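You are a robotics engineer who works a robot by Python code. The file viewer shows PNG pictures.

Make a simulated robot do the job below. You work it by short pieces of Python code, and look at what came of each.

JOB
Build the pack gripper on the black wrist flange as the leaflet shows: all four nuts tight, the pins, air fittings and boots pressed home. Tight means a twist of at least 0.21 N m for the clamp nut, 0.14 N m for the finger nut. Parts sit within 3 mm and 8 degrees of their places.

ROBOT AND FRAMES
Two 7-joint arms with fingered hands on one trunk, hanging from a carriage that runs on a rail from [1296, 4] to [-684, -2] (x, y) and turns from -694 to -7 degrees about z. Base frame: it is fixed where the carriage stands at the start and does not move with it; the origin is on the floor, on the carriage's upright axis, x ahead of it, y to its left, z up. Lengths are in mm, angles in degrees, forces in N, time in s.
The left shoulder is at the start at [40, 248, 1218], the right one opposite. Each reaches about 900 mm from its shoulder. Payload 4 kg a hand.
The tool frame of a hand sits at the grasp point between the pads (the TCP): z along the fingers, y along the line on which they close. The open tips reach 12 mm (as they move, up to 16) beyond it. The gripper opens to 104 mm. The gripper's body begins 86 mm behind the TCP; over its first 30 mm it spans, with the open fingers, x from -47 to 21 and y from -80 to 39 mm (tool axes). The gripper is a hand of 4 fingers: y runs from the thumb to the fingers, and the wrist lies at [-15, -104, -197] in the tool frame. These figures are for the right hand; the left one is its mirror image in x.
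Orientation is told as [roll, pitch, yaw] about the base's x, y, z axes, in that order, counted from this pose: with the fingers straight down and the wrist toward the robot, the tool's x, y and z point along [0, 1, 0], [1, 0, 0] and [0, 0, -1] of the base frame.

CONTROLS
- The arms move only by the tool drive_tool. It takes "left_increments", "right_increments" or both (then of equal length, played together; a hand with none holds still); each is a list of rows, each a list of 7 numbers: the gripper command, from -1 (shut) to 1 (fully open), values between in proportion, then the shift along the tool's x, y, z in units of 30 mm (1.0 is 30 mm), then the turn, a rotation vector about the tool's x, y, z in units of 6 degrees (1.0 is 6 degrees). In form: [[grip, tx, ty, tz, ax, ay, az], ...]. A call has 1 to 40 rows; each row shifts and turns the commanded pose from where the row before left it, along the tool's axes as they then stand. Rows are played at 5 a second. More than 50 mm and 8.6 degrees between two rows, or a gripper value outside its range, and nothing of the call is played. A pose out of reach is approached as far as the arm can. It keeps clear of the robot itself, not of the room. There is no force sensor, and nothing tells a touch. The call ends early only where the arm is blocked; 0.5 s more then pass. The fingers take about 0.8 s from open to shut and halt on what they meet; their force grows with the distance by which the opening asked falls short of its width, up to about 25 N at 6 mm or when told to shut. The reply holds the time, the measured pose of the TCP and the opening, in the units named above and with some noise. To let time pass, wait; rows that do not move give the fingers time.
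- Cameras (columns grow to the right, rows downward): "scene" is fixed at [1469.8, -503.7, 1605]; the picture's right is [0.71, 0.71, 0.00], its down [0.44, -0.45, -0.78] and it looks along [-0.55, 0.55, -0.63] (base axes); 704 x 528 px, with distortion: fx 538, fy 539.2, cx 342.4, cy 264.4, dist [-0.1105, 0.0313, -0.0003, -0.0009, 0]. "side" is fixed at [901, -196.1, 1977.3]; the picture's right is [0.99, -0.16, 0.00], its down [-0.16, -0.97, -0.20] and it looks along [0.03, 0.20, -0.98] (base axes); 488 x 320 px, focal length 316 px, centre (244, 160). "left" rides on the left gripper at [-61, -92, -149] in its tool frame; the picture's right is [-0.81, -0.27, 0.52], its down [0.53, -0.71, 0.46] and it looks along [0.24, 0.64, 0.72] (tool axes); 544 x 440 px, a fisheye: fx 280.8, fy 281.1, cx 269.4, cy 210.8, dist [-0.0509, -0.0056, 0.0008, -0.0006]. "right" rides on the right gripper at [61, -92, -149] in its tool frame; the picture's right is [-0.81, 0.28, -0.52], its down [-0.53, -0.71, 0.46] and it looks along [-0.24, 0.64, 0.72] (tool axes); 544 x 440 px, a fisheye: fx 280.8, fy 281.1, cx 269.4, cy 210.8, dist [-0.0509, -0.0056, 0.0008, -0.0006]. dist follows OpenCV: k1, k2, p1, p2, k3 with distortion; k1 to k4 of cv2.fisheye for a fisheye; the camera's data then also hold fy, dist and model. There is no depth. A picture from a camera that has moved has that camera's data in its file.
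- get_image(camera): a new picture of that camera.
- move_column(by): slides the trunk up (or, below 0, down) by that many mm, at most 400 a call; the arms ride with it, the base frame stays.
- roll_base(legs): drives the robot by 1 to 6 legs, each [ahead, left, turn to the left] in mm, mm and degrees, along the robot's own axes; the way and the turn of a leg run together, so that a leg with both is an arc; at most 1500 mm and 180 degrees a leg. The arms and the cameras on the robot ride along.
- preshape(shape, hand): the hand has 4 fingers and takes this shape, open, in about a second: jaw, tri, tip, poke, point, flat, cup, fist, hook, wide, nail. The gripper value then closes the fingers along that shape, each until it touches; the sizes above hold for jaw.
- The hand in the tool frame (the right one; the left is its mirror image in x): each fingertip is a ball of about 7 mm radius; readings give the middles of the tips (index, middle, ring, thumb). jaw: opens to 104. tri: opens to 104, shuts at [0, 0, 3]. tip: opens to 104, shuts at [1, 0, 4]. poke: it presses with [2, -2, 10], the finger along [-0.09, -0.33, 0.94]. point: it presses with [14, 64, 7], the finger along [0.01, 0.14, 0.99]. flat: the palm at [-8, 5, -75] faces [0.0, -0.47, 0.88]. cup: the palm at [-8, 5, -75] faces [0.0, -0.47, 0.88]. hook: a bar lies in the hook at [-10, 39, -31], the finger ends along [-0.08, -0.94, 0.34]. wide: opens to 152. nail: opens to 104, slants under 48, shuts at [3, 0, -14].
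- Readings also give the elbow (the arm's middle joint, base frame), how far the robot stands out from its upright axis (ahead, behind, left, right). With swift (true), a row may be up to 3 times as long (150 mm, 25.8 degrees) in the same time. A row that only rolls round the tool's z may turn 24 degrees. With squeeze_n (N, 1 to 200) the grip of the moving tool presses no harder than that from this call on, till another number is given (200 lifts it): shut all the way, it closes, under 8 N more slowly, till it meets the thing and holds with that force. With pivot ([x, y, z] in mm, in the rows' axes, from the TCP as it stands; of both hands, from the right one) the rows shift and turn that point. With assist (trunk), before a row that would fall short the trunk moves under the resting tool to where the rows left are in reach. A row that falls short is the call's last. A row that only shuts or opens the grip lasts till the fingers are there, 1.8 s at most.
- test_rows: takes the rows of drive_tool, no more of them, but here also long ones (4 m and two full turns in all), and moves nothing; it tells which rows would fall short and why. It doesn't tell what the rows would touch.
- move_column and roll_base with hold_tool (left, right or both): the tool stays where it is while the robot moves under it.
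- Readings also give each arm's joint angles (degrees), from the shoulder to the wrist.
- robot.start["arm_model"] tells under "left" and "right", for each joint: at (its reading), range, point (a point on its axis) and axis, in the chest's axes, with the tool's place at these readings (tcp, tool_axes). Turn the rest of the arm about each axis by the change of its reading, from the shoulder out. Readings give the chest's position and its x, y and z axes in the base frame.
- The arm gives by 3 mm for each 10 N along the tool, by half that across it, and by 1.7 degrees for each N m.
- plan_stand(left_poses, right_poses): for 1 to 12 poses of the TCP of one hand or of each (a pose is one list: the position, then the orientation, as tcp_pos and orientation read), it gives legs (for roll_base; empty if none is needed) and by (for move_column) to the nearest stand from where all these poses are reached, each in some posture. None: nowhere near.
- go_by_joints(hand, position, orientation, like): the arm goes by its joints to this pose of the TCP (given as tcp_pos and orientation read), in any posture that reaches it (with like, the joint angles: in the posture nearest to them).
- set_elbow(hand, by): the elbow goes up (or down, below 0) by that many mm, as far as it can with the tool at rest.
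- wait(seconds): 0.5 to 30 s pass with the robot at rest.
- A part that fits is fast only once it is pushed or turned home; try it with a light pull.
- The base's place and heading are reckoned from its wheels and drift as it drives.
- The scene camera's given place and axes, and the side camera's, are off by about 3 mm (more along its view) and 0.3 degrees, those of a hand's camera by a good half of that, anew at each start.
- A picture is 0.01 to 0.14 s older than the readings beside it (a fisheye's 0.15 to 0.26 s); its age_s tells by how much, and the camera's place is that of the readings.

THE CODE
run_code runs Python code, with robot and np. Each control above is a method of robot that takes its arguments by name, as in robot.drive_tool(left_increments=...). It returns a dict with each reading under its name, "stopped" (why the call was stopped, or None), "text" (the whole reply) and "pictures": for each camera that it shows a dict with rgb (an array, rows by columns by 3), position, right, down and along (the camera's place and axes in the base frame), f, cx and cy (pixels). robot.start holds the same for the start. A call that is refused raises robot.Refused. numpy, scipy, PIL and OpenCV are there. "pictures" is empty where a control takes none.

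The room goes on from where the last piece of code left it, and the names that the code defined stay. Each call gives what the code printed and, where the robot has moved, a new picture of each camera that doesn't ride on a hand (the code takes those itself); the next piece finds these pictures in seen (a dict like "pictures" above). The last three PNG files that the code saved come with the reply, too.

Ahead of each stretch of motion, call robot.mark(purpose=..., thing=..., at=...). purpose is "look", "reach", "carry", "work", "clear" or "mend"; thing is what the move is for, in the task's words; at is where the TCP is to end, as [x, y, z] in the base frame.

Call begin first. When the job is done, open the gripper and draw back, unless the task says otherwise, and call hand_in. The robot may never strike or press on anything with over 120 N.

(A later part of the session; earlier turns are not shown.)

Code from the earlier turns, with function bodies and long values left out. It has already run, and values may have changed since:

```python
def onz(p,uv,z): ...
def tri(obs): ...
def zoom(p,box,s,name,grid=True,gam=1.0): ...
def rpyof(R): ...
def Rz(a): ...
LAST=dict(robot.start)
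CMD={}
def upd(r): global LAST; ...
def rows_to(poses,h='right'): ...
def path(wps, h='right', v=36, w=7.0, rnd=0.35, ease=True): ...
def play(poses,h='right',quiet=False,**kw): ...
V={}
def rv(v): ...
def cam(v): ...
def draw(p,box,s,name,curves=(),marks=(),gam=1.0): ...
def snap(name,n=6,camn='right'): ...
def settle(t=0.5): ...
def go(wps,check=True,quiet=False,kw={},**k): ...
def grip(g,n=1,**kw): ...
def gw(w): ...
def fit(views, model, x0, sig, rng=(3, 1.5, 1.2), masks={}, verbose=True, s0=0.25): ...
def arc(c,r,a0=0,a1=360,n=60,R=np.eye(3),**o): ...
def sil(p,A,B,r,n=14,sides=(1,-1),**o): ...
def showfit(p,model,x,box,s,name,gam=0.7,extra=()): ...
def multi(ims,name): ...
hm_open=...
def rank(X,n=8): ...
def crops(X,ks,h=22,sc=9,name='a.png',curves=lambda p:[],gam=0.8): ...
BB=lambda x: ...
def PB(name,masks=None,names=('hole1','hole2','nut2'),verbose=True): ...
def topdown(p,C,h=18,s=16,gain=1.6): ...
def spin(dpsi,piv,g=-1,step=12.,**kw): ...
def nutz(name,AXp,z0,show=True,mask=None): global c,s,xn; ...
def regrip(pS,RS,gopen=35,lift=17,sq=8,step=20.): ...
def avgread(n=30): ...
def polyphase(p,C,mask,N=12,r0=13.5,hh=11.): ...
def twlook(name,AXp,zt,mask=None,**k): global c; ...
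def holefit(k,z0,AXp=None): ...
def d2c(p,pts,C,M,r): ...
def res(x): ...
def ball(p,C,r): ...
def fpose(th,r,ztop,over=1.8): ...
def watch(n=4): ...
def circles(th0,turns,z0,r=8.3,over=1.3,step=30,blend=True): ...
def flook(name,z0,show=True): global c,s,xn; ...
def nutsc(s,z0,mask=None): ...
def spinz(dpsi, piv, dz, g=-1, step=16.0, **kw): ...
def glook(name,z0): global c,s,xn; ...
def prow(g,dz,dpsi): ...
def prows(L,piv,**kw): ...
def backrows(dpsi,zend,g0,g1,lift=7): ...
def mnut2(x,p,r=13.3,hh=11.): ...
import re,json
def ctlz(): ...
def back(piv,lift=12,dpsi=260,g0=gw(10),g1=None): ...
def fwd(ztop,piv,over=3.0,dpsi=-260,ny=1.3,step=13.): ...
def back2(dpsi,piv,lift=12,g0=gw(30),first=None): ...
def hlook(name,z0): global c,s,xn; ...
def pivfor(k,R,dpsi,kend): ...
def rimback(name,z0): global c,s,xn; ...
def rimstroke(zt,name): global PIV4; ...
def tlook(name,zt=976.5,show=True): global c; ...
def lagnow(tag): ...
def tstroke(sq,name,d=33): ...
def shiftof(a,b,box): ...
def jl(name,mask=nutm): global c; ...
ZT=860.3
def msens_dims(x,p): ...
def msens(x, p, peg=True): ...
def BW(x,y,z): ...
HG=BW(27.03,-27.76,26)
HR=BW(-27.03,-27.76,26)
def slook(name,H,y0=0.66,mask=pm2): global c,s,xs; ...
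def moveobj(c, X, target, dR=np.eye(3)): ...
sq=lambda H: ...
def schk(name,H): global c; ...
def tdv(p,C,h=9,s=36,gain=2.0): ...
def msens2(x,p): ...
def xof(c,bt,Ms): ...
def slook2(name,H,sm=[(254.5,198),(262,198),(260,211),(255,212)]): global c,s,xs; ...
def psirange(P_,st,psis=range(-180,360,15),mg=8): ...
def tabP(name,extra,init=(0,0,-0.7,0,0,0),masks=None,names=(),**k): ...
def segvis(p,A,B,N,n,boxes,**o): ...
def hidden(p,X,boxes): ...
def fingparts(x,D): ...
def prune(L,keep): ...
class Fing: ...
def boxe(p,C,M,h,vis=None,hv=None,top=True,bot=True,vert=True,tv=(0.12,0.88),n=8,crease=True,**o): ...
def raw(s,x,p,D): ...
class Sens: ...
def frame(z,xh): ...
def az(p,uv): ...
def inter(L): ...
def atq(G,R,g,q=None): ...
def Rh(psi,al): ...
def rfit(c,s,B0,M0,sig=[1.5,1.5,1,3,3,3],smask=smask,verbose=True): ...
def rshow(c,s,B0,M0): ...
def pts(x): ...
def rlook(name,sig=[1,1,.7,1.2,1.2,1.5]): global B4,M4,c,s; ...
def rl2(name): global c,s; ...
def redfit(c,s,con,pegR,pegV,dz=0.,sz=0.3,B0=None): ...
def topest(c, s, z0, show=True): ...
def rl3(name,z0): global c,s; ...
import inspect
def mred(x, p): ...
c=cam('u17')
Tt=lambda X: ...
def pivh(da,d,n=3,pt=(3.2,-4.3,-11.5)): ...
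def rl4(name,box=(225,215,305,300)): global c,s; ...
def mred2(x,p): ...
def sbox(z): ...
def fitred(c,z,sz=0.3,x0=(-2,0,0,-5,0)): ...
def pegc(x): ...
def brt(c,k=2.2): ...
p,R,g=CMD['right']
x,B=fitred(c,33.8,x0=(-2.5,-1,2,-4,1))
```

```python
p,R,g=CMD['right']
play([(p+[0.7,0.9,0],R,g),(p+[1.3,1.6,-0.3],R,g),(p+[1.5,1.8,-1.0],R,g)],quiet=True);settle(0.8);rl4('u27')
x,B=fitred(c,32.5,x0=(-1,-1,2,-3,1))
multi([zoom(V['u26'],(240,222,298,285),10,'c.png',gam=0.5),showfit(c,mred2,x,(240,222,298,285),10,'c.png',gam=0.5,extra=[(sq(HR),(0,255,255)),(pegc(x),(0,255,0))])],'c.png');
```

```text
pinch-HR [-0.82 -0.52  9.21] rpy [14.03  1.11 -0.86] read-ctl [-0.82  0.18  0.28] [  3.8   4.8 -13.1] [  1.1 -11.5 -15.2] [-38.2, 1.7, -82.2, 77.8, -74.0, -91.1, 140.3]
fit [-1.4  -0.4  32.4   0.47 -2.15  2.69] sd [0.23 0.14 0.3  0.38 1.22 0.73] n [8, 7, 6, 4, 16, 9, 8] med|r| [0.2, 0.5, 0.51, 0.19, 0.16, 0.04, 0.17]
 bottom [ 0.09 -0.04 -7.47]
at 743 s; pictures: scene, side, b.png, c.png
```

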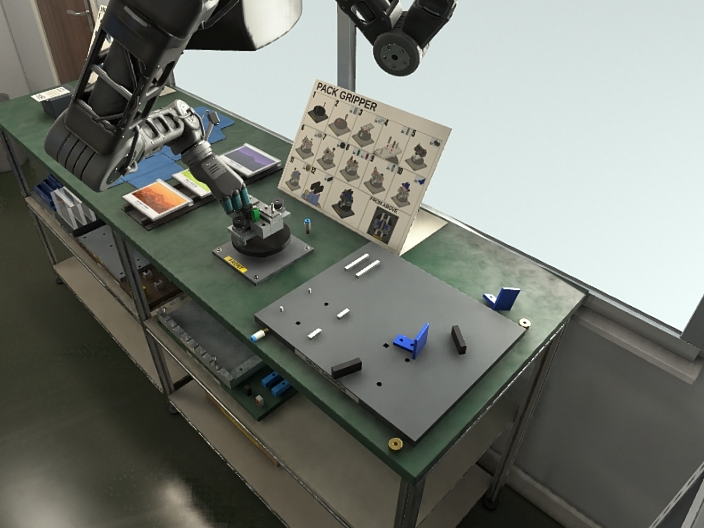

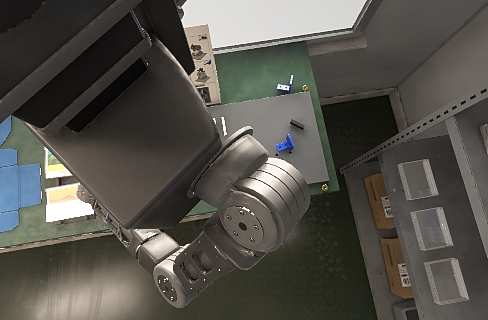

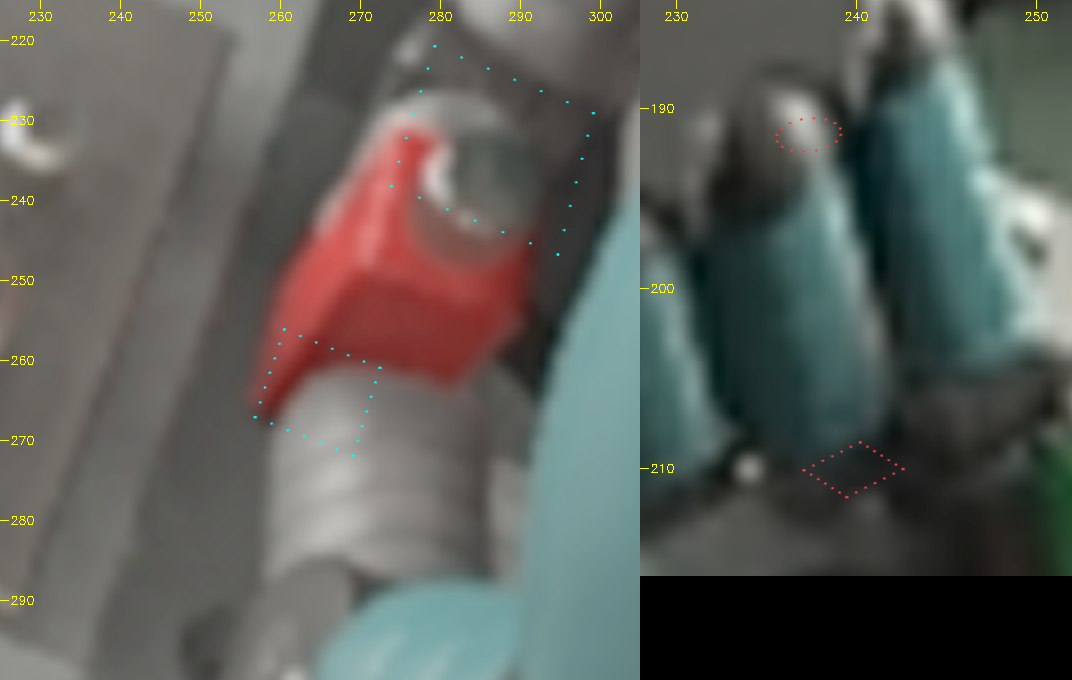

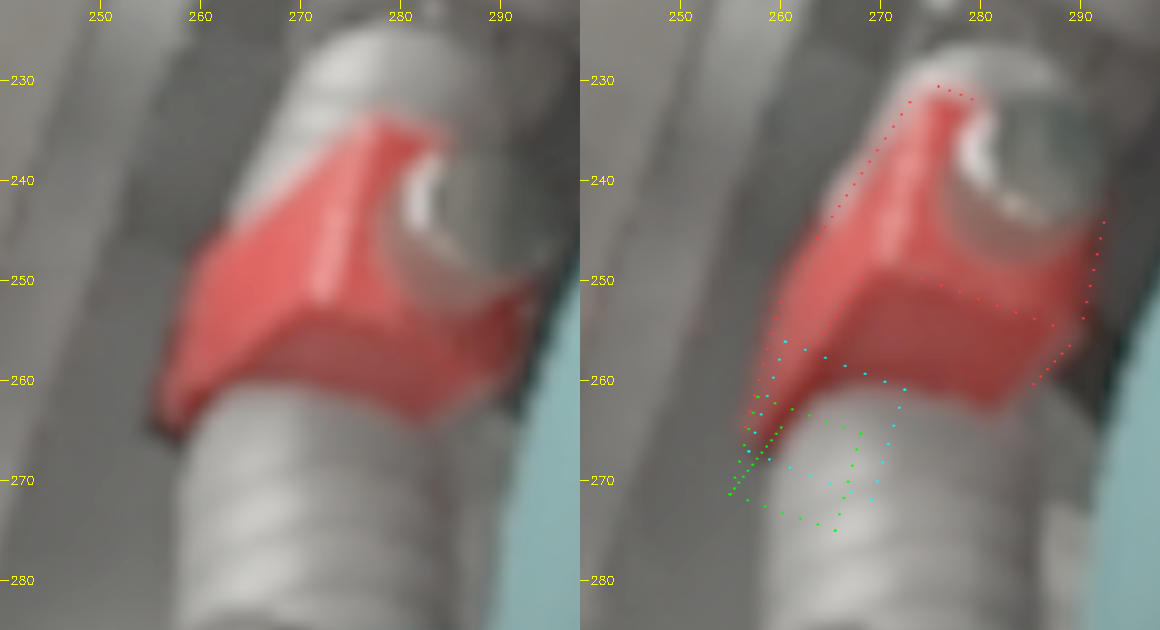

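```python
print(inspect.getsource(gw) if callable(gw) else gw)
for w in (12,16,20,24,30):
    t=robot.test_rows(right_increments=[[float(gw(w)),0,0,0,0,0,0]])['text']
    m=np.array(json.loads(re.search(r'right fingertips.*?: (\[\[.*?\]\])',t).group(1)))
    print(w,(m[[0,3]]-CMD['right'][0])@CMD['right'][1])
print(LAST['right_grip_width'])
```

```text
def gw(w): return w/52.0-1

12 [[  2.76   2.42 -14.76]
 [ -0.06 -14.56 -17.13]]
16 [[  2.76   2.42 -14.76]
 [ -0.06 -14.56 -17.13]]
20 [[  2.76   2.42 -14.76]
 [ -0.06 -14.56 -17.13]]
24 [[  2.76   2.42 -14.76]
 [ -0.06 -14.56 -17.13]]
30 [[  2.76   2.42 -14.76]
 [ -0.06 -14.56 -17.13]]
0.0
at 743 s; pictures: scene, side
```

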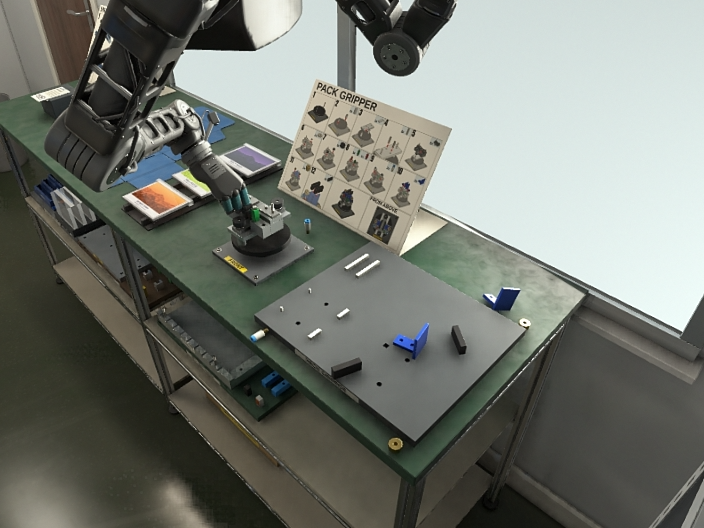

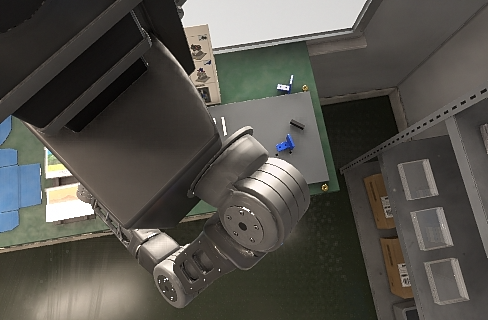

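```python
for n in ['t3','t4']+['u%d'%i for i in range(0,9)]:
    v=V[n];print(n,v['tips'][0],v['tips'][3],np.round(v['cmd'][0],1),np.round(rpyof(v['cmd'][1]),0))
```

```text
t3 [1.4, 12.4, 4.0] [-0.1, -10.2, 2.9] [1245.1  216.   919.6] [ 0.  0. 48.]
t4 [2.0, 5.1, 4.1] [-0.9, -5.2, 3.0] [ 633.9   28.3 1028. ] [-2. -2.  0.]
u0 [-0.3, 49.6, 4.1] [0.1, -50.6, 2.6] [1016.5   70.3 1001.1] [  2.   1. 124.]
u1 [0.1, 58.1, 2.4] [-0.3, -58.5, 0.5] [1083.  112.  965.] [  12.   -1. -177.]
u2 [3.0, 17.0, -13.0] [3.0, -18.0, -14.3] [1082.5  103.3  888.3] [ 12.   0. 179.]
u3 [3.6, 6.8, -12.8] [1.4, -12.6, -15.6] [1083.    99.7  871.9] [ 12.   0. 179.]
u4 [3.6, 6.8, -12.8] [1.4, -12.6, -15.6] [984. 188. 874.] [  0.   0. 180.]
u5 [2.2, 19.9, -13.8] [3.5, -20.0, -15.1] [984.  169.9 886.4] [-45.  -0. 179.]
u6 [3.8, 9.0, -13.5] [3.4, -12.9, -14.8] [984.8 172.3 900.7] [ -45.    0. -179.]
u7 [3.8, 9.0, -13.5] [2.6, -12.7, -14.6] [ 634.7   31.3 1014.7] [44.  2. -5.]
u8 [3.8, 9.0, -13.5] [2.6, -12.7, -14.6] [639.5  32.3 999.8] [45. -2. -3.]
at 743 s; pictures: none, as the robot has not moved
```

```python
robot.mark(purpose='clear',thing='red sensor',at=[634,24,1025])
p,R,g=CMD['right']
play([(p+[-1.2,0,0],R,gw(13)),(p+[-3.2,0,0.5],R,gw(17)),(p+[-3.8,0,1.5],R,gw(17))],quiet=True)
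settle(0.6);rl4('u28')
```

```text
pinch-HR [-3.14  0.98 10.24] rpy [14.1   1.01 -1.01] read-ctl [ 0.5   1.04 -0.97] [  3.1  15.8 -13.6] [  2.3 -16.1 -15.4] [-38.3, 1.2, -82.4, 77.2, -74.3, -91.3, 140.5]
at 745 s; pictures: scene, side, b.png
```

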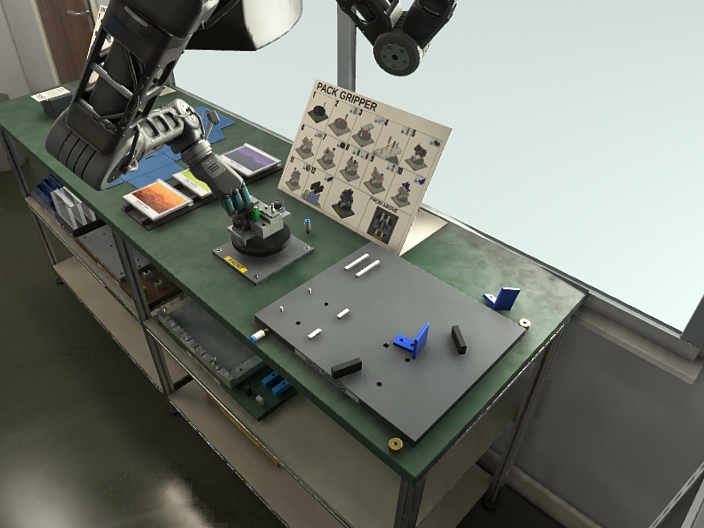

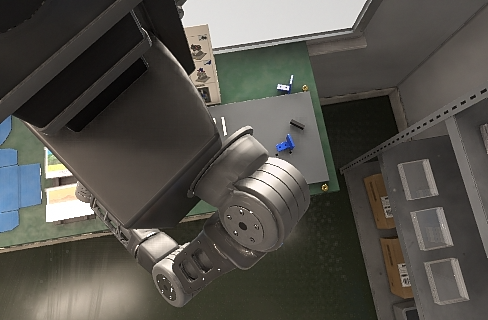

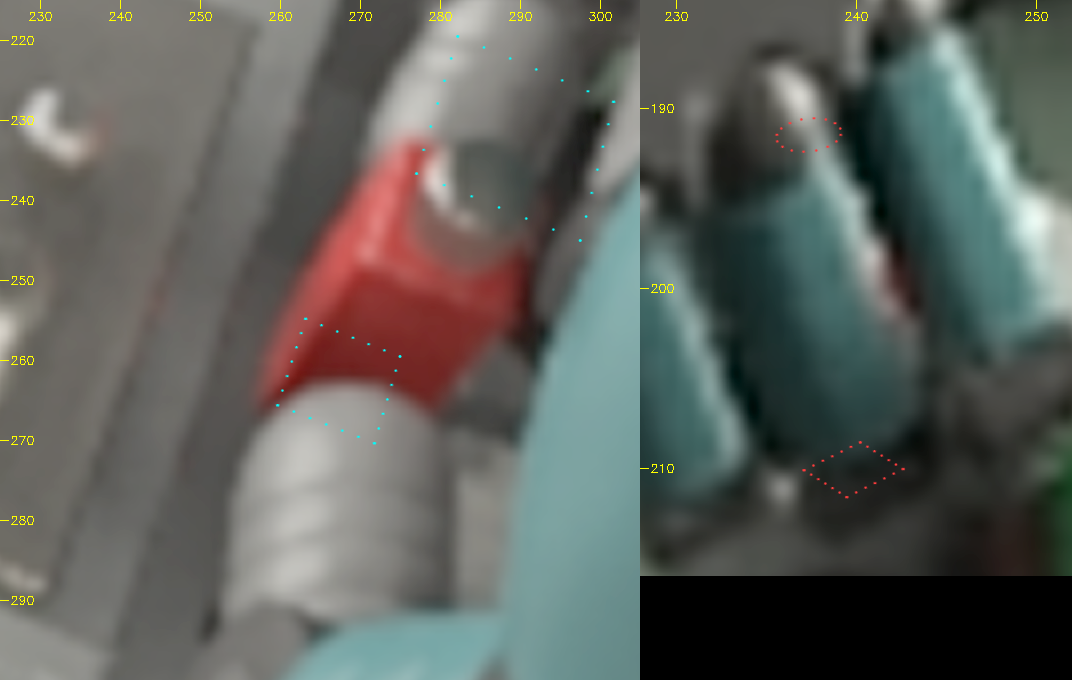

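```python
x,B=fitred(c,27.6,sz=1.5,x0=(0,0,0,0,1))
F1=np.array([675,182,880.]);F2=np.array([863,-115,867.])
print(rank(F1));print(rank(F2))
```

```text
fit [ 0.34 -0.19 26.57  0.25  0.72 -0.04] sd [0.75 0.26 1.12 0.41 1.35 0.71] n [9, 7, 6, 4, 16, 9, 8] med|r| [0.1, 0.12, 0.41, 0.11, 0.12, 0.16, 0.25]
 bottom [ -0.16  -0.02 -13.33]
[(248, 'p8', array([109., 194.]), array([-149.,   60.])), (251, 'j8', array([ 67., 398.]), array([-83.,  73.])), (252, 'n15', array([136., 282.]), array([155.,  75.])), (252, 'j2', array([ 72., 405.]), array([-80.,  73.])), (252, 'j5', array([ 73., 406.]), array([-79.,  73.])), (253, 'n21', array([136., 270.]), array([165.,  73.])), (253, 'n32', array([140., 267.]), array([166.,  72.])), (254, 'j1', array([ 73., 405.]), array([-80.,  73.]))]
[(171, 'q6', array([158., 292.]), array([-147.,   75.])), (171, 'q7', array([160., 290.]), array([-147.,   74.])), (203, 'q5', array([150., 303.]), array([-150.,   77.])), (203, 'w13', array([297., 407.]), array([93., 52.])), (203, 'w14', array([297., 407.]), array([93., 52.])), (214, 'w12', array([285., 405.]), array([93., 55.])), (214, 'w15', array([284., 405.]), array([93., 55.])), (258, 'n2', array([377., 369.]), array([171.,  37.]))]
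at 745 s; pictures: none, as the robot has not moved
```

```python
ks1=[a[1] for a in rank(F1,200)]
print([(a[0],a[1],tuple(a[3])) for a in rank(F1,200) if a[3][1]<62][:30])
crops(F1,['p8','j8','n15','u16','u19','u28'],h=22,sc=7,name='a.png')
crops(F2,['q6','q7','q5','w13','w12','n2','t0','u0'],h=38,sc=4,name='b.png')
```

```text
[(248, 'p8', (np.float64(-149.0), np.float64(60.0))), (271, 'w10', (np.float64(-149.0), np.float64(59.0))), (275, 'r6', (np.float64(-51.0), np.float64(31.0))), (276, 'w9', (np.float64(-149.0), np.float64(60.0))), (279, 'i2', (np.float64(-132.0), np.float64(59.0))), (281, 'r8', (np.float64(-123.0), np.float64(10.0))), (281, 'r8b', (np.float64(-123.0), np.float64(10.0))), (282, 'r11', (np.float64(-123.0), np.float64(5.0))), (282, 'w17', (np.float64(-130.0), np.float64(56.0))), (283, 'r7', (np.float64(-51.0), np.float64(33.0))), (283, 'n22', (np.float64(-54.0), np.float64(59.0))), (283, 'n27', (np.float64(-54.0), np.float64(59.0))), (284, 'r9', (np.float64(-123.0), np.float64(7.0))), (284, 'r10', (np.float64(-123.0), np.float64(7.0))), (284, 'w11', (np.float64(-149.0), np.float64(60.0))), (284, 'n16', (np.float64(-54.0), np.float64(59.0))), (285, 'r5', (np.float64(-52.0), np.float64(35.0))), (285, 'n25', (np.float64(-145.0), np.float64(58.0))), (285, 'n30', (np.float64(-146.0), np.float64(58.0))), (286, 'r12', (np.float64(-124.0), np.float64(8.0))), (286, 'n10', (np.float64(-54.0), np.float64(59.0))), (288, 'w16', (np.float64(-130.0), np.float64(57.0))), (292, 'n19', (np.float64(-136.0), np.float64(56.0))), (294, 'w18', (np.float64(-130.0), np.float64(57.0))), (300, 'q10', (np.float64(-125.0), np.float64(50.0))), (300, 'n2', (np.float64(-93.0), np.float64(29.0))), (301, 'q13', (np.float64(-118.0), np.float64(52.0))), (301, 'q14', (np.float64(-118.0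), np.float64(52.0))), (302, 'i1', (np.float64(-130.0), np.float64(53.0))), (303, 'q11', (np.float64(-118.0), np.float64(53.0)))]
at 745 s; pictures: a.png, b.png
```

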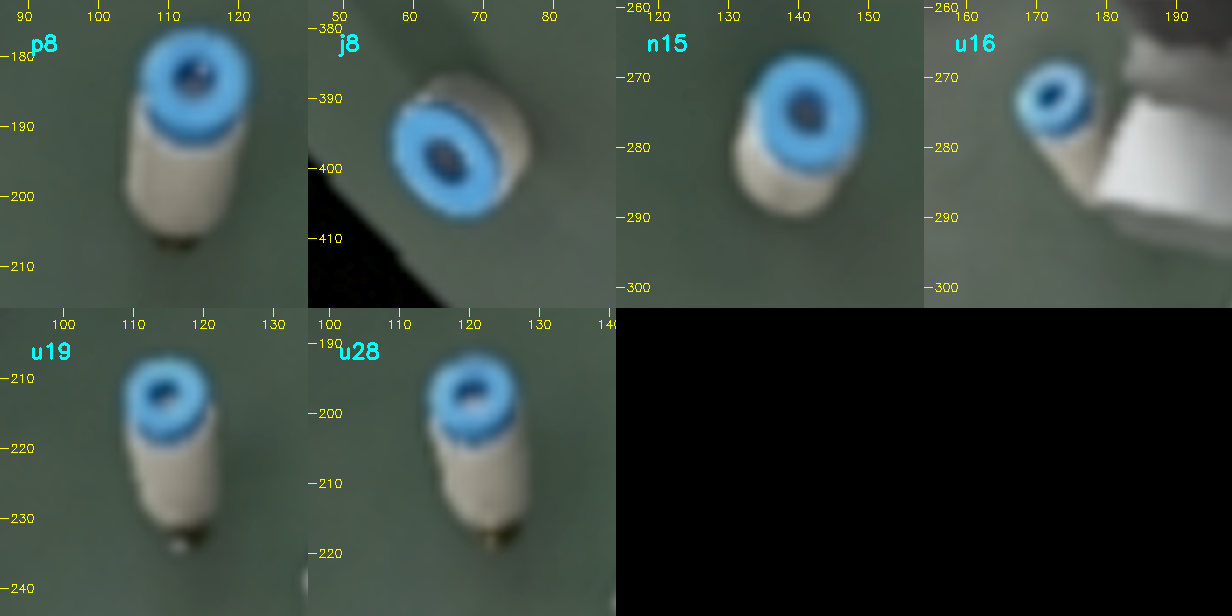

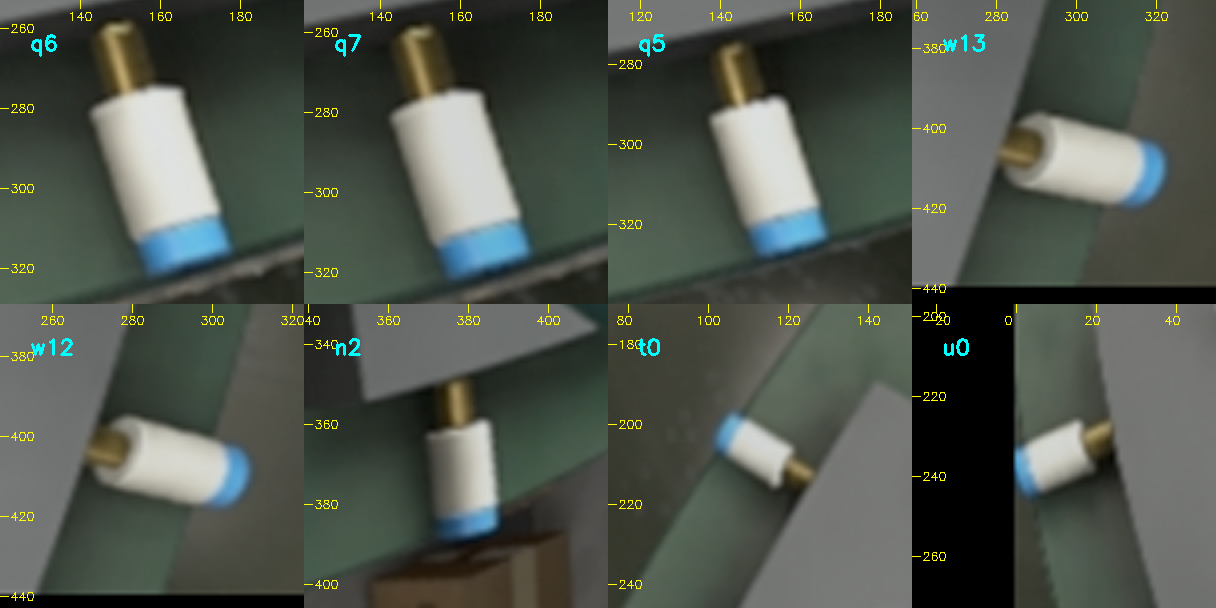

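```python
c6=cam('q6')
for uv in ((149.5,259),(154,277),(164.5,309),(167.5,319.5)): print(onz(c6,uv,ZT+7))
print(tri([(cam('p8'),(113,183)),(cam('j8'),(64.5,398.7)),(cam('n15'),(141,275)),(cam('u19'),(114.7,212.3)),(cam('u28'),(120.8,197.5))]))
```

```text
[863.93 -94.3  867.3 ]
[ 863.33 -105.82  867.3 ]
[ 863.14 -126.05  867.3 ]
[ 862.61 -132.53  867.3 ]
(array([676.62, 179.33, 897.49]), [array([0.6, 0.6]), array([-0.1, -0. ]), array([-0.1, -0.3]), array([-0.1,  0.1]), array([-0.4, -0.2])])
at 745 s; pictures: none, as the robot has not moved
```

```python
AD=dict(rs=3.9,rb=7.1,rt=6.8,ls=11.5,lw=32.5,lt=37.3)
def axis2(x): return np.array([np.sin(np.radians(x[3])),-np.cos(np.radians(x[3])),0])
def mfit2(x,p):
    # x: spigot end x,y,z, yaw, rs, rb, ls, lw, lt
    B=np.array(x[:3]);a=axis2(x);rs,rb,ls,lw,lt=x[4:9]
    L=sil(p,B+a*(ls+2),B+a*(lw-2),rb,12,pol=-1,thr=5)+sil(p,B+a*2.5,B+a*(ls-2),rs,6,ch=(-1,0,1),thr=2)
    M=frame(a,[0,0,1]);v=p['position']-B;a0=np.degrees(np.arctan2(v@M[:,1],v@M[:,0]))
    X,N,o=arc(B+a*lw,rb,a0-50,a0+50,9,M);L.append((X,np.tile(a,(9,1)),dict(ch=(-1,0,1),thr=5)))
    X,N,o=arc(B+a*ls,rb,a0-45,a0+45,9,M);L.append((X,np.tile(-a,(9,1)),dict(pol=-1,thr=5)))
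    X,N,o=arc(B+a*lt,6.3,a0-45,a0+45,9,M);L.append((X,np.tile(a,(9,1)),dict(ch=(0,-0.3,-1),thr=5)))
    X,N,o=arc(B,2.5,a0-60,a0+60,5,M);L.append((X,np.tile(-a,(5,1)),dict(ch=(-1,-0.5,0),thr=3)))
    return L
vs=[cam(k) for k in('q6','q7','q5')]
x2=fit(vs,mfit2,[863.9,-94.3,867.4,-1.5,3.9,7.1,11.5,32.5,37.8],[3,3,0.2,5,1,1,2,2,2],rng=(3,2,1.3))
crops(F2,['q6','q5','w13','n2'],h=38,sc=4,name='b.png',curves=lambda p:[q[0] for q in mfit2(x2,p)])
def mfit1(x,p):
    B=np.array([x[0],x[1],ZT]);rb,rt,lt=x[2:5];z=np.array([0,0,1.]);v=p['position']-B;a0=np.degrees(np.arctan2(v[1],v[0]))
    return sil(p,B+z*13.5,B+z*30,rb,8,pol=-1,thr=5)+[arc(B+z*lt,rt,a0+110,a0+250,12,ch=(0,-0.3,-1),thr=5),arc(B+z*11.5,rb,a0-70,a0+70,10,pol=-1,thr=5)]
x1=fit([cam(k) for k in('p8','n15','u19','u28','w10','q10')],mfit1,[676.6,179.3,7.1,6.8,37.3],[3,3,1,1,2],rng=(3,2,1.3))
crops(F1,['p8','j8','n15','u28','r6','r8','n2','w10'],h=22,sc=7,name='a.png',curves=lambda p:[q[0] for q in mfit1(x1,p)])
```

```text
fit [863.09 -95.06 867.37  -0.6    3.16   7.1   11.62  32.03  37.32] sd [0.16 0.14 0.2  0.39 0.15 0.05 0.16 0.16 0.17] n [12, 12, 0, 5, 9, 9, 9, 5, 0, 0, 6, 5, 8, 7, 9, 5, 12, 12, 6, 1, 9, 9, 9, 5] med|r| [0.08, 0.08, None, 0.93, 0.11, 0.09, 0.44, 0.27, None, None, 0.14, 1.13, 0.87, 0.73, 0.42, 0.92, 0.11, 0.06, 1.12, 0.8, 0.05, 0.14, 0.08, 0.18]
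fit [676.27 179.32   6.88   6.54  37.9 ] sd [0.1  0.08 0.07 0.19 0.37] n [8, 8, 12, 10, 8, 8, 12, 10, 8, 8, 12, 10, 6, 8, 12, 10, 8, 8, 12, 10, 6, 8, 12, 4] med|r| [0.27, 0.02, 0.2, 0.65, 0.65, 0.15, 0.14, 0.34, 0.41, 0.23, 0.07, 0.66, 0.25, 0.29, 0.09, 0.46, 0.14, 0.44, 0.2, 0.38, 0.19, 0.32, 0.09, 0.74]
at 745 s; pictures: b.png, a.png
```

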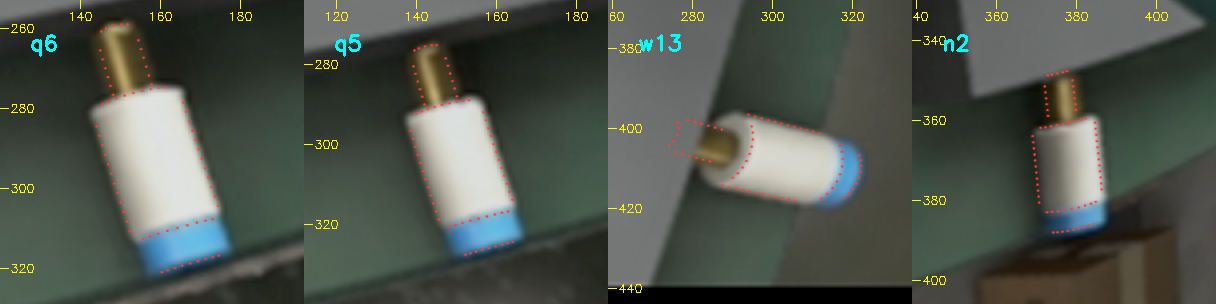

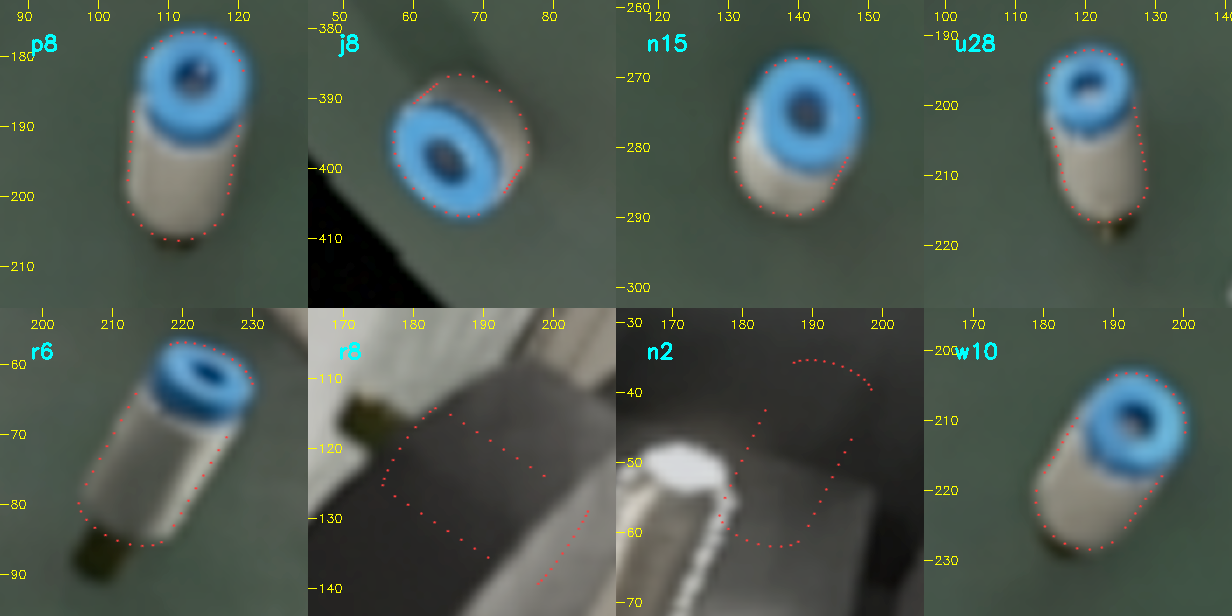

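```python
A1=np.array([676.27,179.32,ZT]);AD=dict(rs=3.75,rb=7.0,rt=6.6,ls=11.5,lw=32.0,lt=37.6)
p,R,g=CMD['right']
robot.mark(purpose='clear',thing='red sensor',at=[636,25,1045])
go([(p+[-0.3,-0.3,8],R,gw(20)),(p+[-0.3,-0.5,30],R,gw(24)),(p+[0,0,75],Rz(8)@R,gw(40))],v=18,quiet=True)
robot.mark(purpose='reach',thing='air fitting',at=[676,179,894])
upd(robot.preshape(shape='tri',hand='right'));CMD['right'][2]=1.0
snap('v0',6);c=PB('v0',masks=[hm_open],names=(),verbose=False)
draw(c,(170,150,370,330),5,'b.png',[(H+[0,0,27.6]+(sq(HR)-HR)*1.39,(0,255,255)) for H in (HR,HG)],gam=0.7)
R1=Rh(170,0)
ps=path([(np.array([650,80,1070.]),Rh(60,0),0.3),(np.array([672,165,1050.]),Rh(150,0),-0.1),(np.array([675.5,179.5,990.]),R1,gw(36)),(np.array([675.5,179.5,935.]),R1,gw(36))],v=36,w=8)
print(len(ps),robot.test_rows(right_increments=rows_to(ps))['text'][:400])
```

```text
24 every row is in reach
right fingertips at the last pose, as now bent (base frame): [[615.0, 179.0, 932.0], [616.0, 197.0, 932.0], [684.0, 202.0, 991.0], [732.0, 168.0, 935.0]]
at 750 s; pictures: scene, side, b.png
```

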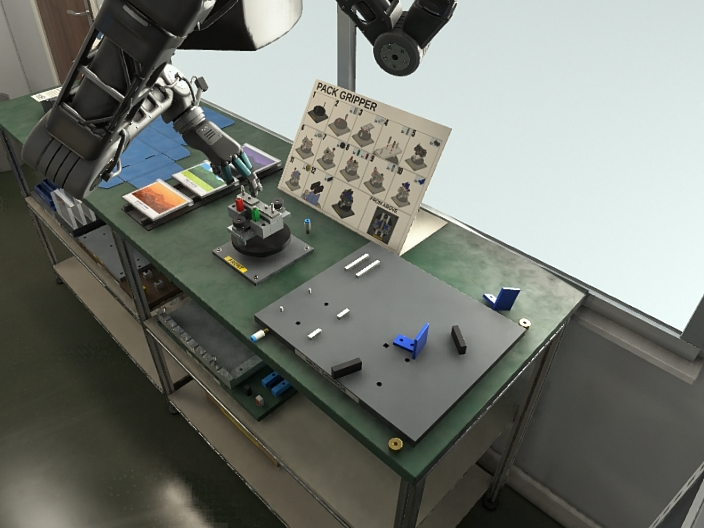

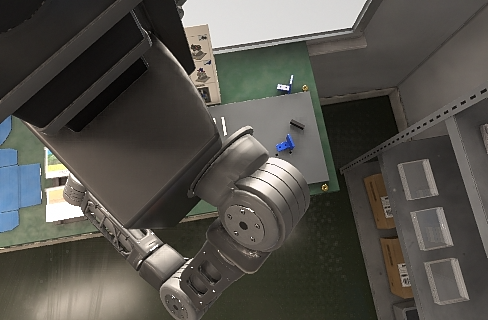

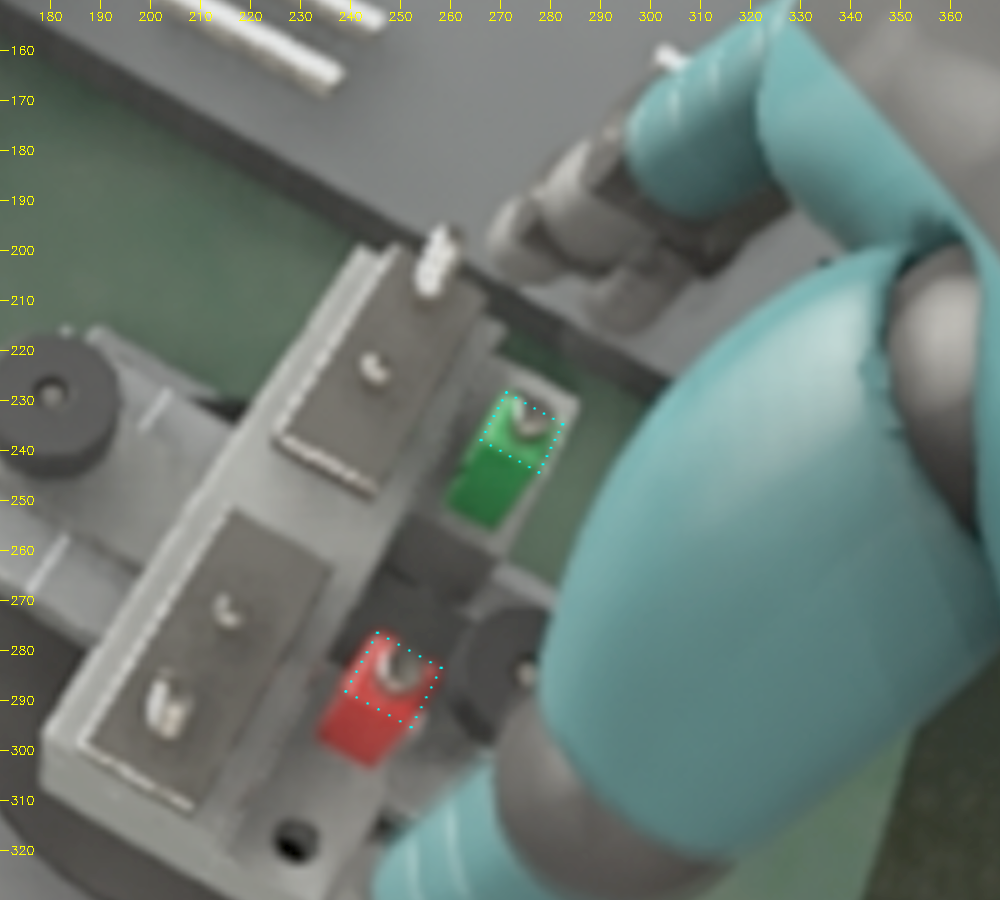

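```python
go([(np.array([650,80,1070.]),Rh(60,0),0.3),(np.array([672,165,1050.]),Rh(150,0),-0.1),(np.array([675.5,179.5,990.]),R1,gw(34)),(np.array([675.5,179.5,914.]),R1,gw(34))],v=36,w=8,kw=dict(squeeze_n=200))
settle(0.8);snap('v1',8);c=cam('v1')
draw(c,(0,0,544,440),2,'a.png',[q[0] for q in mfit1(x1,c)],gam=0.8);print(LAST['right_fingertips'],LAST['right_joint angles'])
```

```text
t 757.7 tcp [673.18 176.6  914.63] rpy [  0.41   0.27 170.34] err [-2.32 -2.9   0.63] [-0.45 -0.2   0.34] w 33.3 q [19.9, -1.6, -100.2, 75.4, 50.6, -48.1, -52.8] Lelb [780.2, 367.9, 1287.9] chest z 1540.7
  tips [[8.4, 24.0, 3.7], [-8.8, 24.2, 4.5], [-25.0, -7.3, -54.9], [-0.3, -25.3, 2.5]]
[[8.4, 24.0, 3.7], [-8.8, 24.2, 4.5], [-25.0, -7.3, -54.9], [-0.3, -25.3, 2.5]] [20.0, -1.6, -100.1, 75.4, 50.5, -48.1, -52.8]
at 758 s; pictures: scene, side, a.png
```

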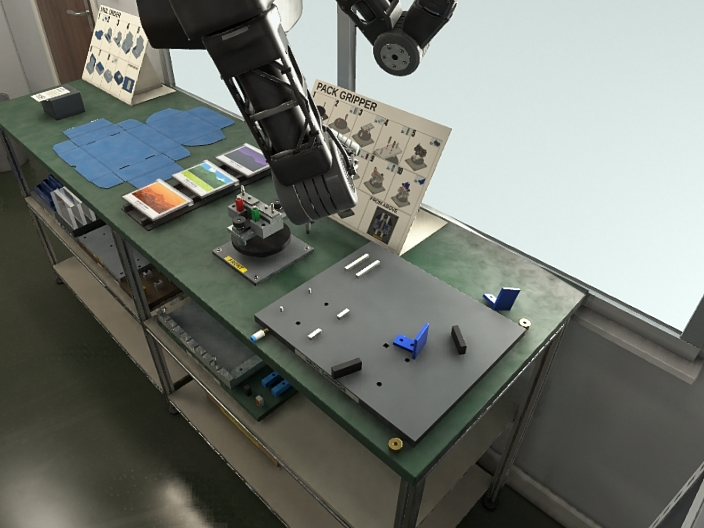

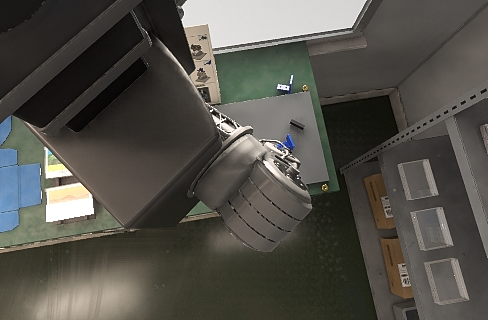

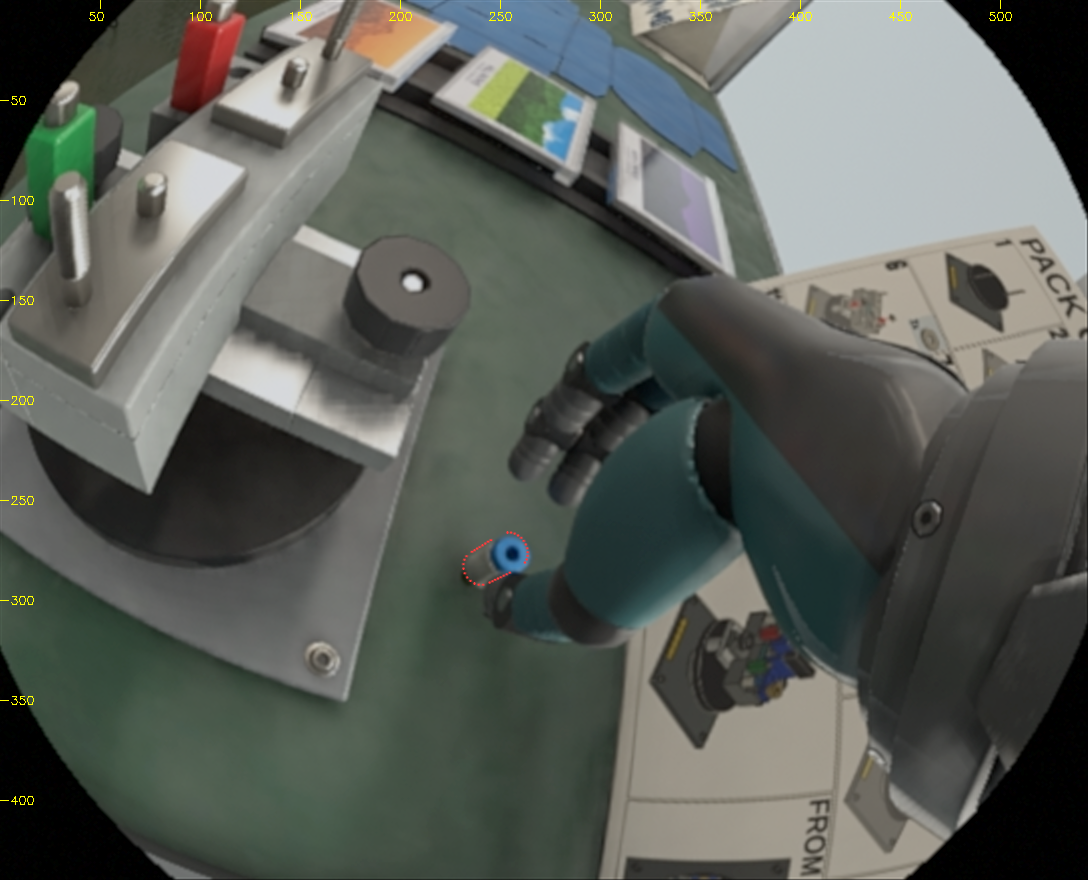

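```python
hm_v=[(250,242),(262,205),(290,165),(340,135),(544,170),(544,440),(440,440),(300,330),(240,315),(240,292),(275,280),(272,252)]
c=PB('v1',masks=[hm_v],names=(),verbose=True)
def mf1b(x,p): return mfit1(np.r_[x,6.95,6.55,37.7],p)
xx=fit([c],mf1b,A1[:2],[3,3],rng=(3,2,1.3),masks={0:[hm_v]})
print(c['tcp'],c['R'].T@(np.r_[xx,ZT+37.7]-c['tcp']),rpyof(c['R']))
showfit(c,mf1b,xx,(220,250,280,305),10,'b.png',gam=0.6);
```

```text
v1 dv [-2.14  0.16 -1.9   0.01  0.15 -0.03] sd [0.12 0.06 0.11] edges 179 0.23 pts {} tcp [670.72 177.45 913.48] rpy [  0.33   0.15 170.2 ]
fit [675.93 179.46] sd [0.22 0.15] n [0, 3, 12, 8] med|r| [None, 0.38, 0.21, 0.45]
[670.72 177.45 913.48] [-2.96 -4.76 15.47] [  0.33   0.15 170.2 ]
at 758 s; pictures: b.png
```

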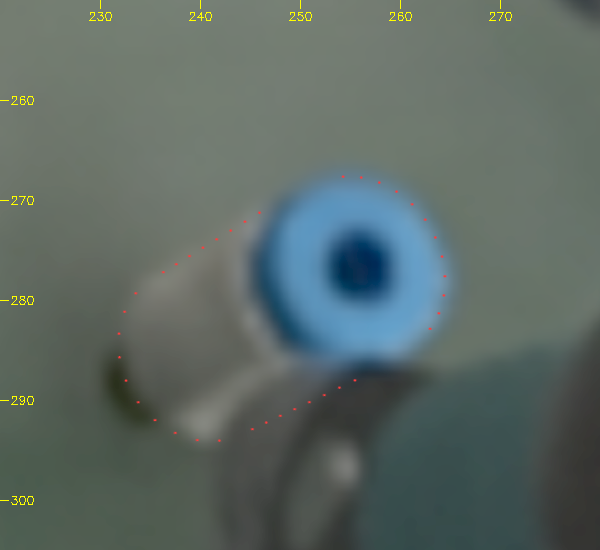

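```python
p,R,g=CMD['right'];d=np.array([677.0,179.25,896.4])-c['tcp']
go([(p+[d[0],d[1],-5],R,gw(28)),(p+d,R,gw(24))],v=8,quiet=True);settle(0.8);snap('v2',8)
c=PB('v2',masks=[hm_v],names=(),verbose=True);print(c['R'].T@(np.r_[676.1,179.4,ZT+37.7]-c['tcp']),LAST['right_fingertips'])
showfit(c,mf1b,[676.1,179.4],(220,215,300,305),8,'b.png',gam=0.6);
```

```text
v2 dv [-1.33 -0.73 -0.89  0.01  0.12  0.03] sd [0.14 0.08 0.16] edges 140 0.31 pts {} tcp [676.93 178.24 897.07] rpy [  0.27   0.23 170.21]
[-1.    1.01 -0.94] [[8.0, 19.1, 3.9], [-8.6, 18.8, 3.9], [-25.0, -7.3, -54.9], [0.4, -19.6, 3.5]]
at 760 s; pictures: scene, side, b.png
```

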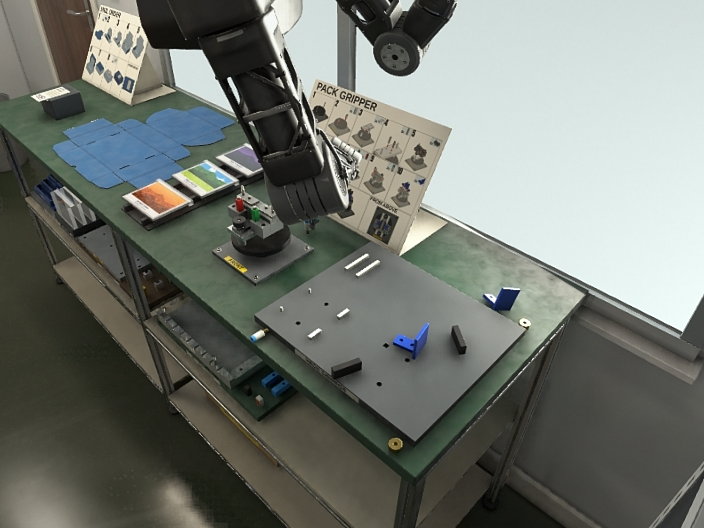

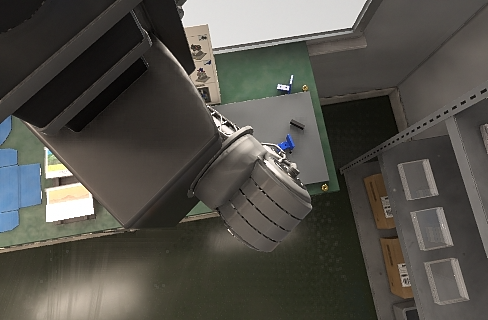

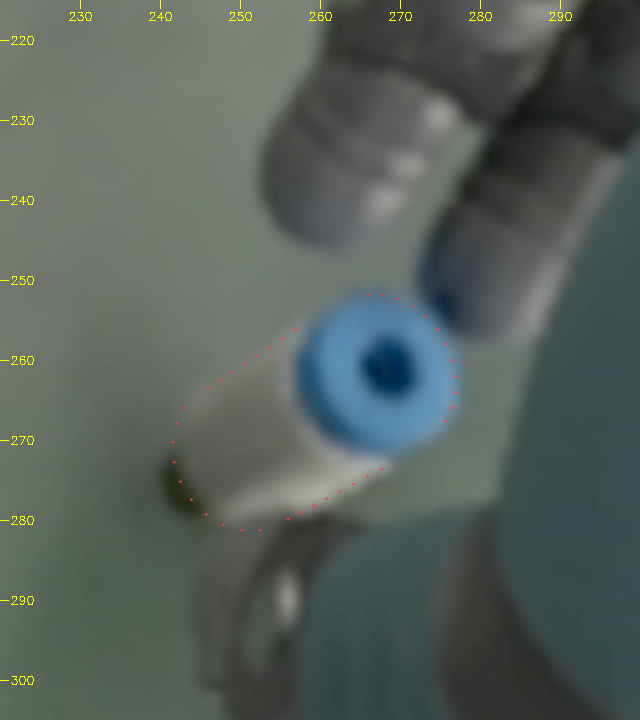

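```python
p,R,g=CMD['right'];p2=p+[0,0.8,-0.7]
play([(p2,R,gw(20))],quiet=True)
grip(-1,1,squeeze_n=7);settle(0.8);snap('v3',8)
c=PB('v3',masks=[hm_v],names=(),verbose=True);print(c['R'].T@(np.r_[676.1,179.4,ZT+37.7]-c['tcp']),LAST['right_fingertips'],LAST['right_grip_width'])
showfit(c,mf1b,[676.1,179.4],(220,215,300,305),8,'b.png',gam=0.6);
```

```text
v3 dv [-2.83 -1.09 -1.13  0.07  0.09 -0.01] sd [0.14 0.07 0.16] edges 141 0.33 pts {} tcp [677.05 179.78 896.12] rpy [  0.33   0.24 170.24]
[ 0.54  0.87 -1.88] [[9.0, 11.9, 2.6], [-9.1, 11.0, 3.4], [-24.6, -5.8, -63.8], [1.6, -9.3, 2.4]] 11.8
at 763 s; pictures: scene, side, b.png
```

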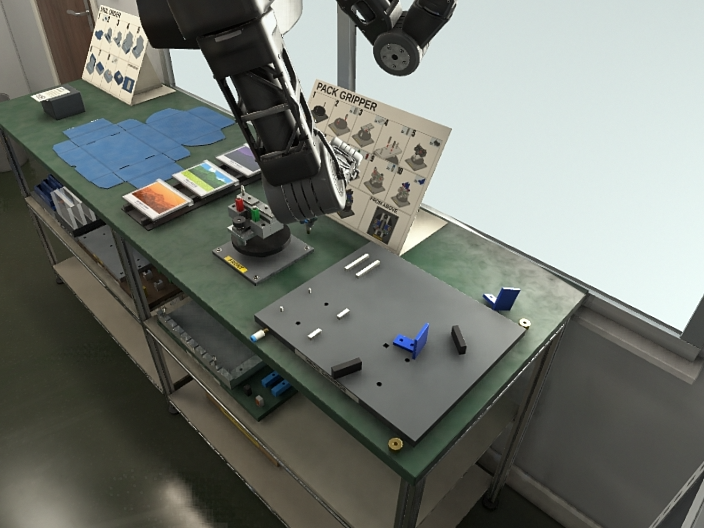

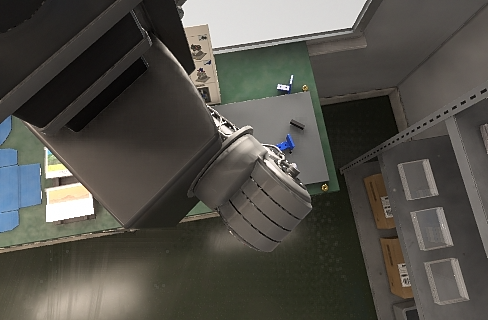

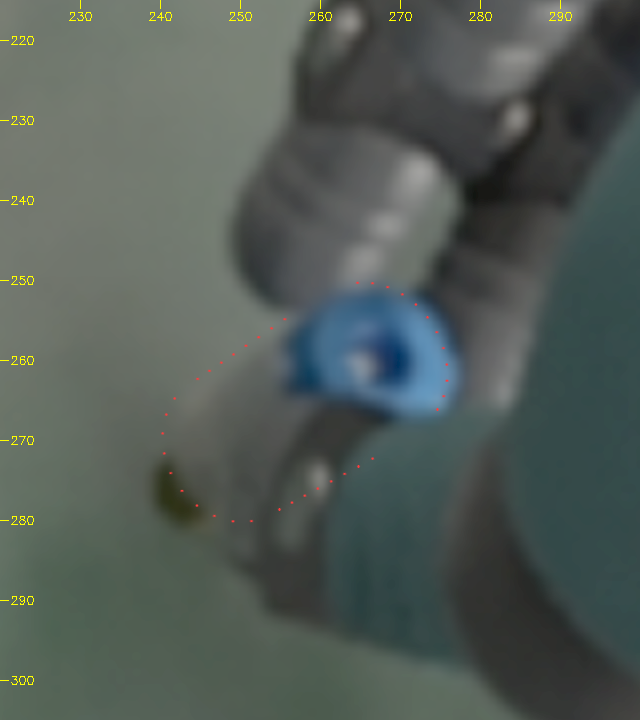

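```python
def fpose(x): return np.array(x[:3]),rv([x[3],x[4],0])
def mfA(x,p):
    # x: spigot end centre, tilts about x and y
    B,M=fpose(x);a=M[:,2];v=M.T@(p['position']-B);a0=np.degrees(np.arctan2(v[1],v[0]))
    return sil(p,B+a*13,B+a*30,6.95,8,pol=-1,thr=1.5)+[arc(B+a*37.7,6.55,a0+100,a0+260,14,M,ch=(0,-0.3,-1),thr=5),arc(B+a*11.5,6.95,a0-85,a0+85,12,M,ch=(-0.4,0.2,-0.8),thr=1.5),arc(B+a*0.6,3.6,a0-70,a0+70,8,M,ch=(0,0,1),thr=1.5)]
thm=[(247,276),(254,266),(262,262),(275,266),(300,262),(300,305),(247,305)]
xa=fit([c],mfA,[676.1,179.4,ZT,0,0],[2,2,0.2,4,4],rng=(2.5,1.5,1.2),masks={0:[thm]})
i1=showfit(brt(c,1.8),mfA,xa,(230,240,285,290),10,'b.png',gam=0.8)
c2=cam('v2');xa2=fit([c2],mfA,[676.1,179.4,ZT,0,0],[2,2,0.2,4,4],rng=(2.5,1.5,1.2))
multi([showfit(brt(c2,1.8),mfA,xa2,(230,240,285,290),10,'b.png',gam=0.8),i1],'b.png')
HL=BW(-51.14,-27.76,26);HRR=BW(51.14,-27.76,26);print(HL,HRR)
```

```text
fit [676.7  180.32 860.3    0.75  -1.25] sd [0.28 0.26 0.2  0.56 0.73] n [0, 1, 9, 6, 8] med|r| [None, 1.11, 0.08, 0.29, 0.19]
fit [675.29 179.79 860.31   0.41   0.95] sd [0.26 0.22 0.2  0.47 0.66] n [8, 6, 14, 10, 8] med|r| [0.63, 0.33, 0.2, 0.23, 0.11]
[610.07  27.18 976.34] [712.34  28.36 976.41]
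at 763 s; pictures: b.png
```

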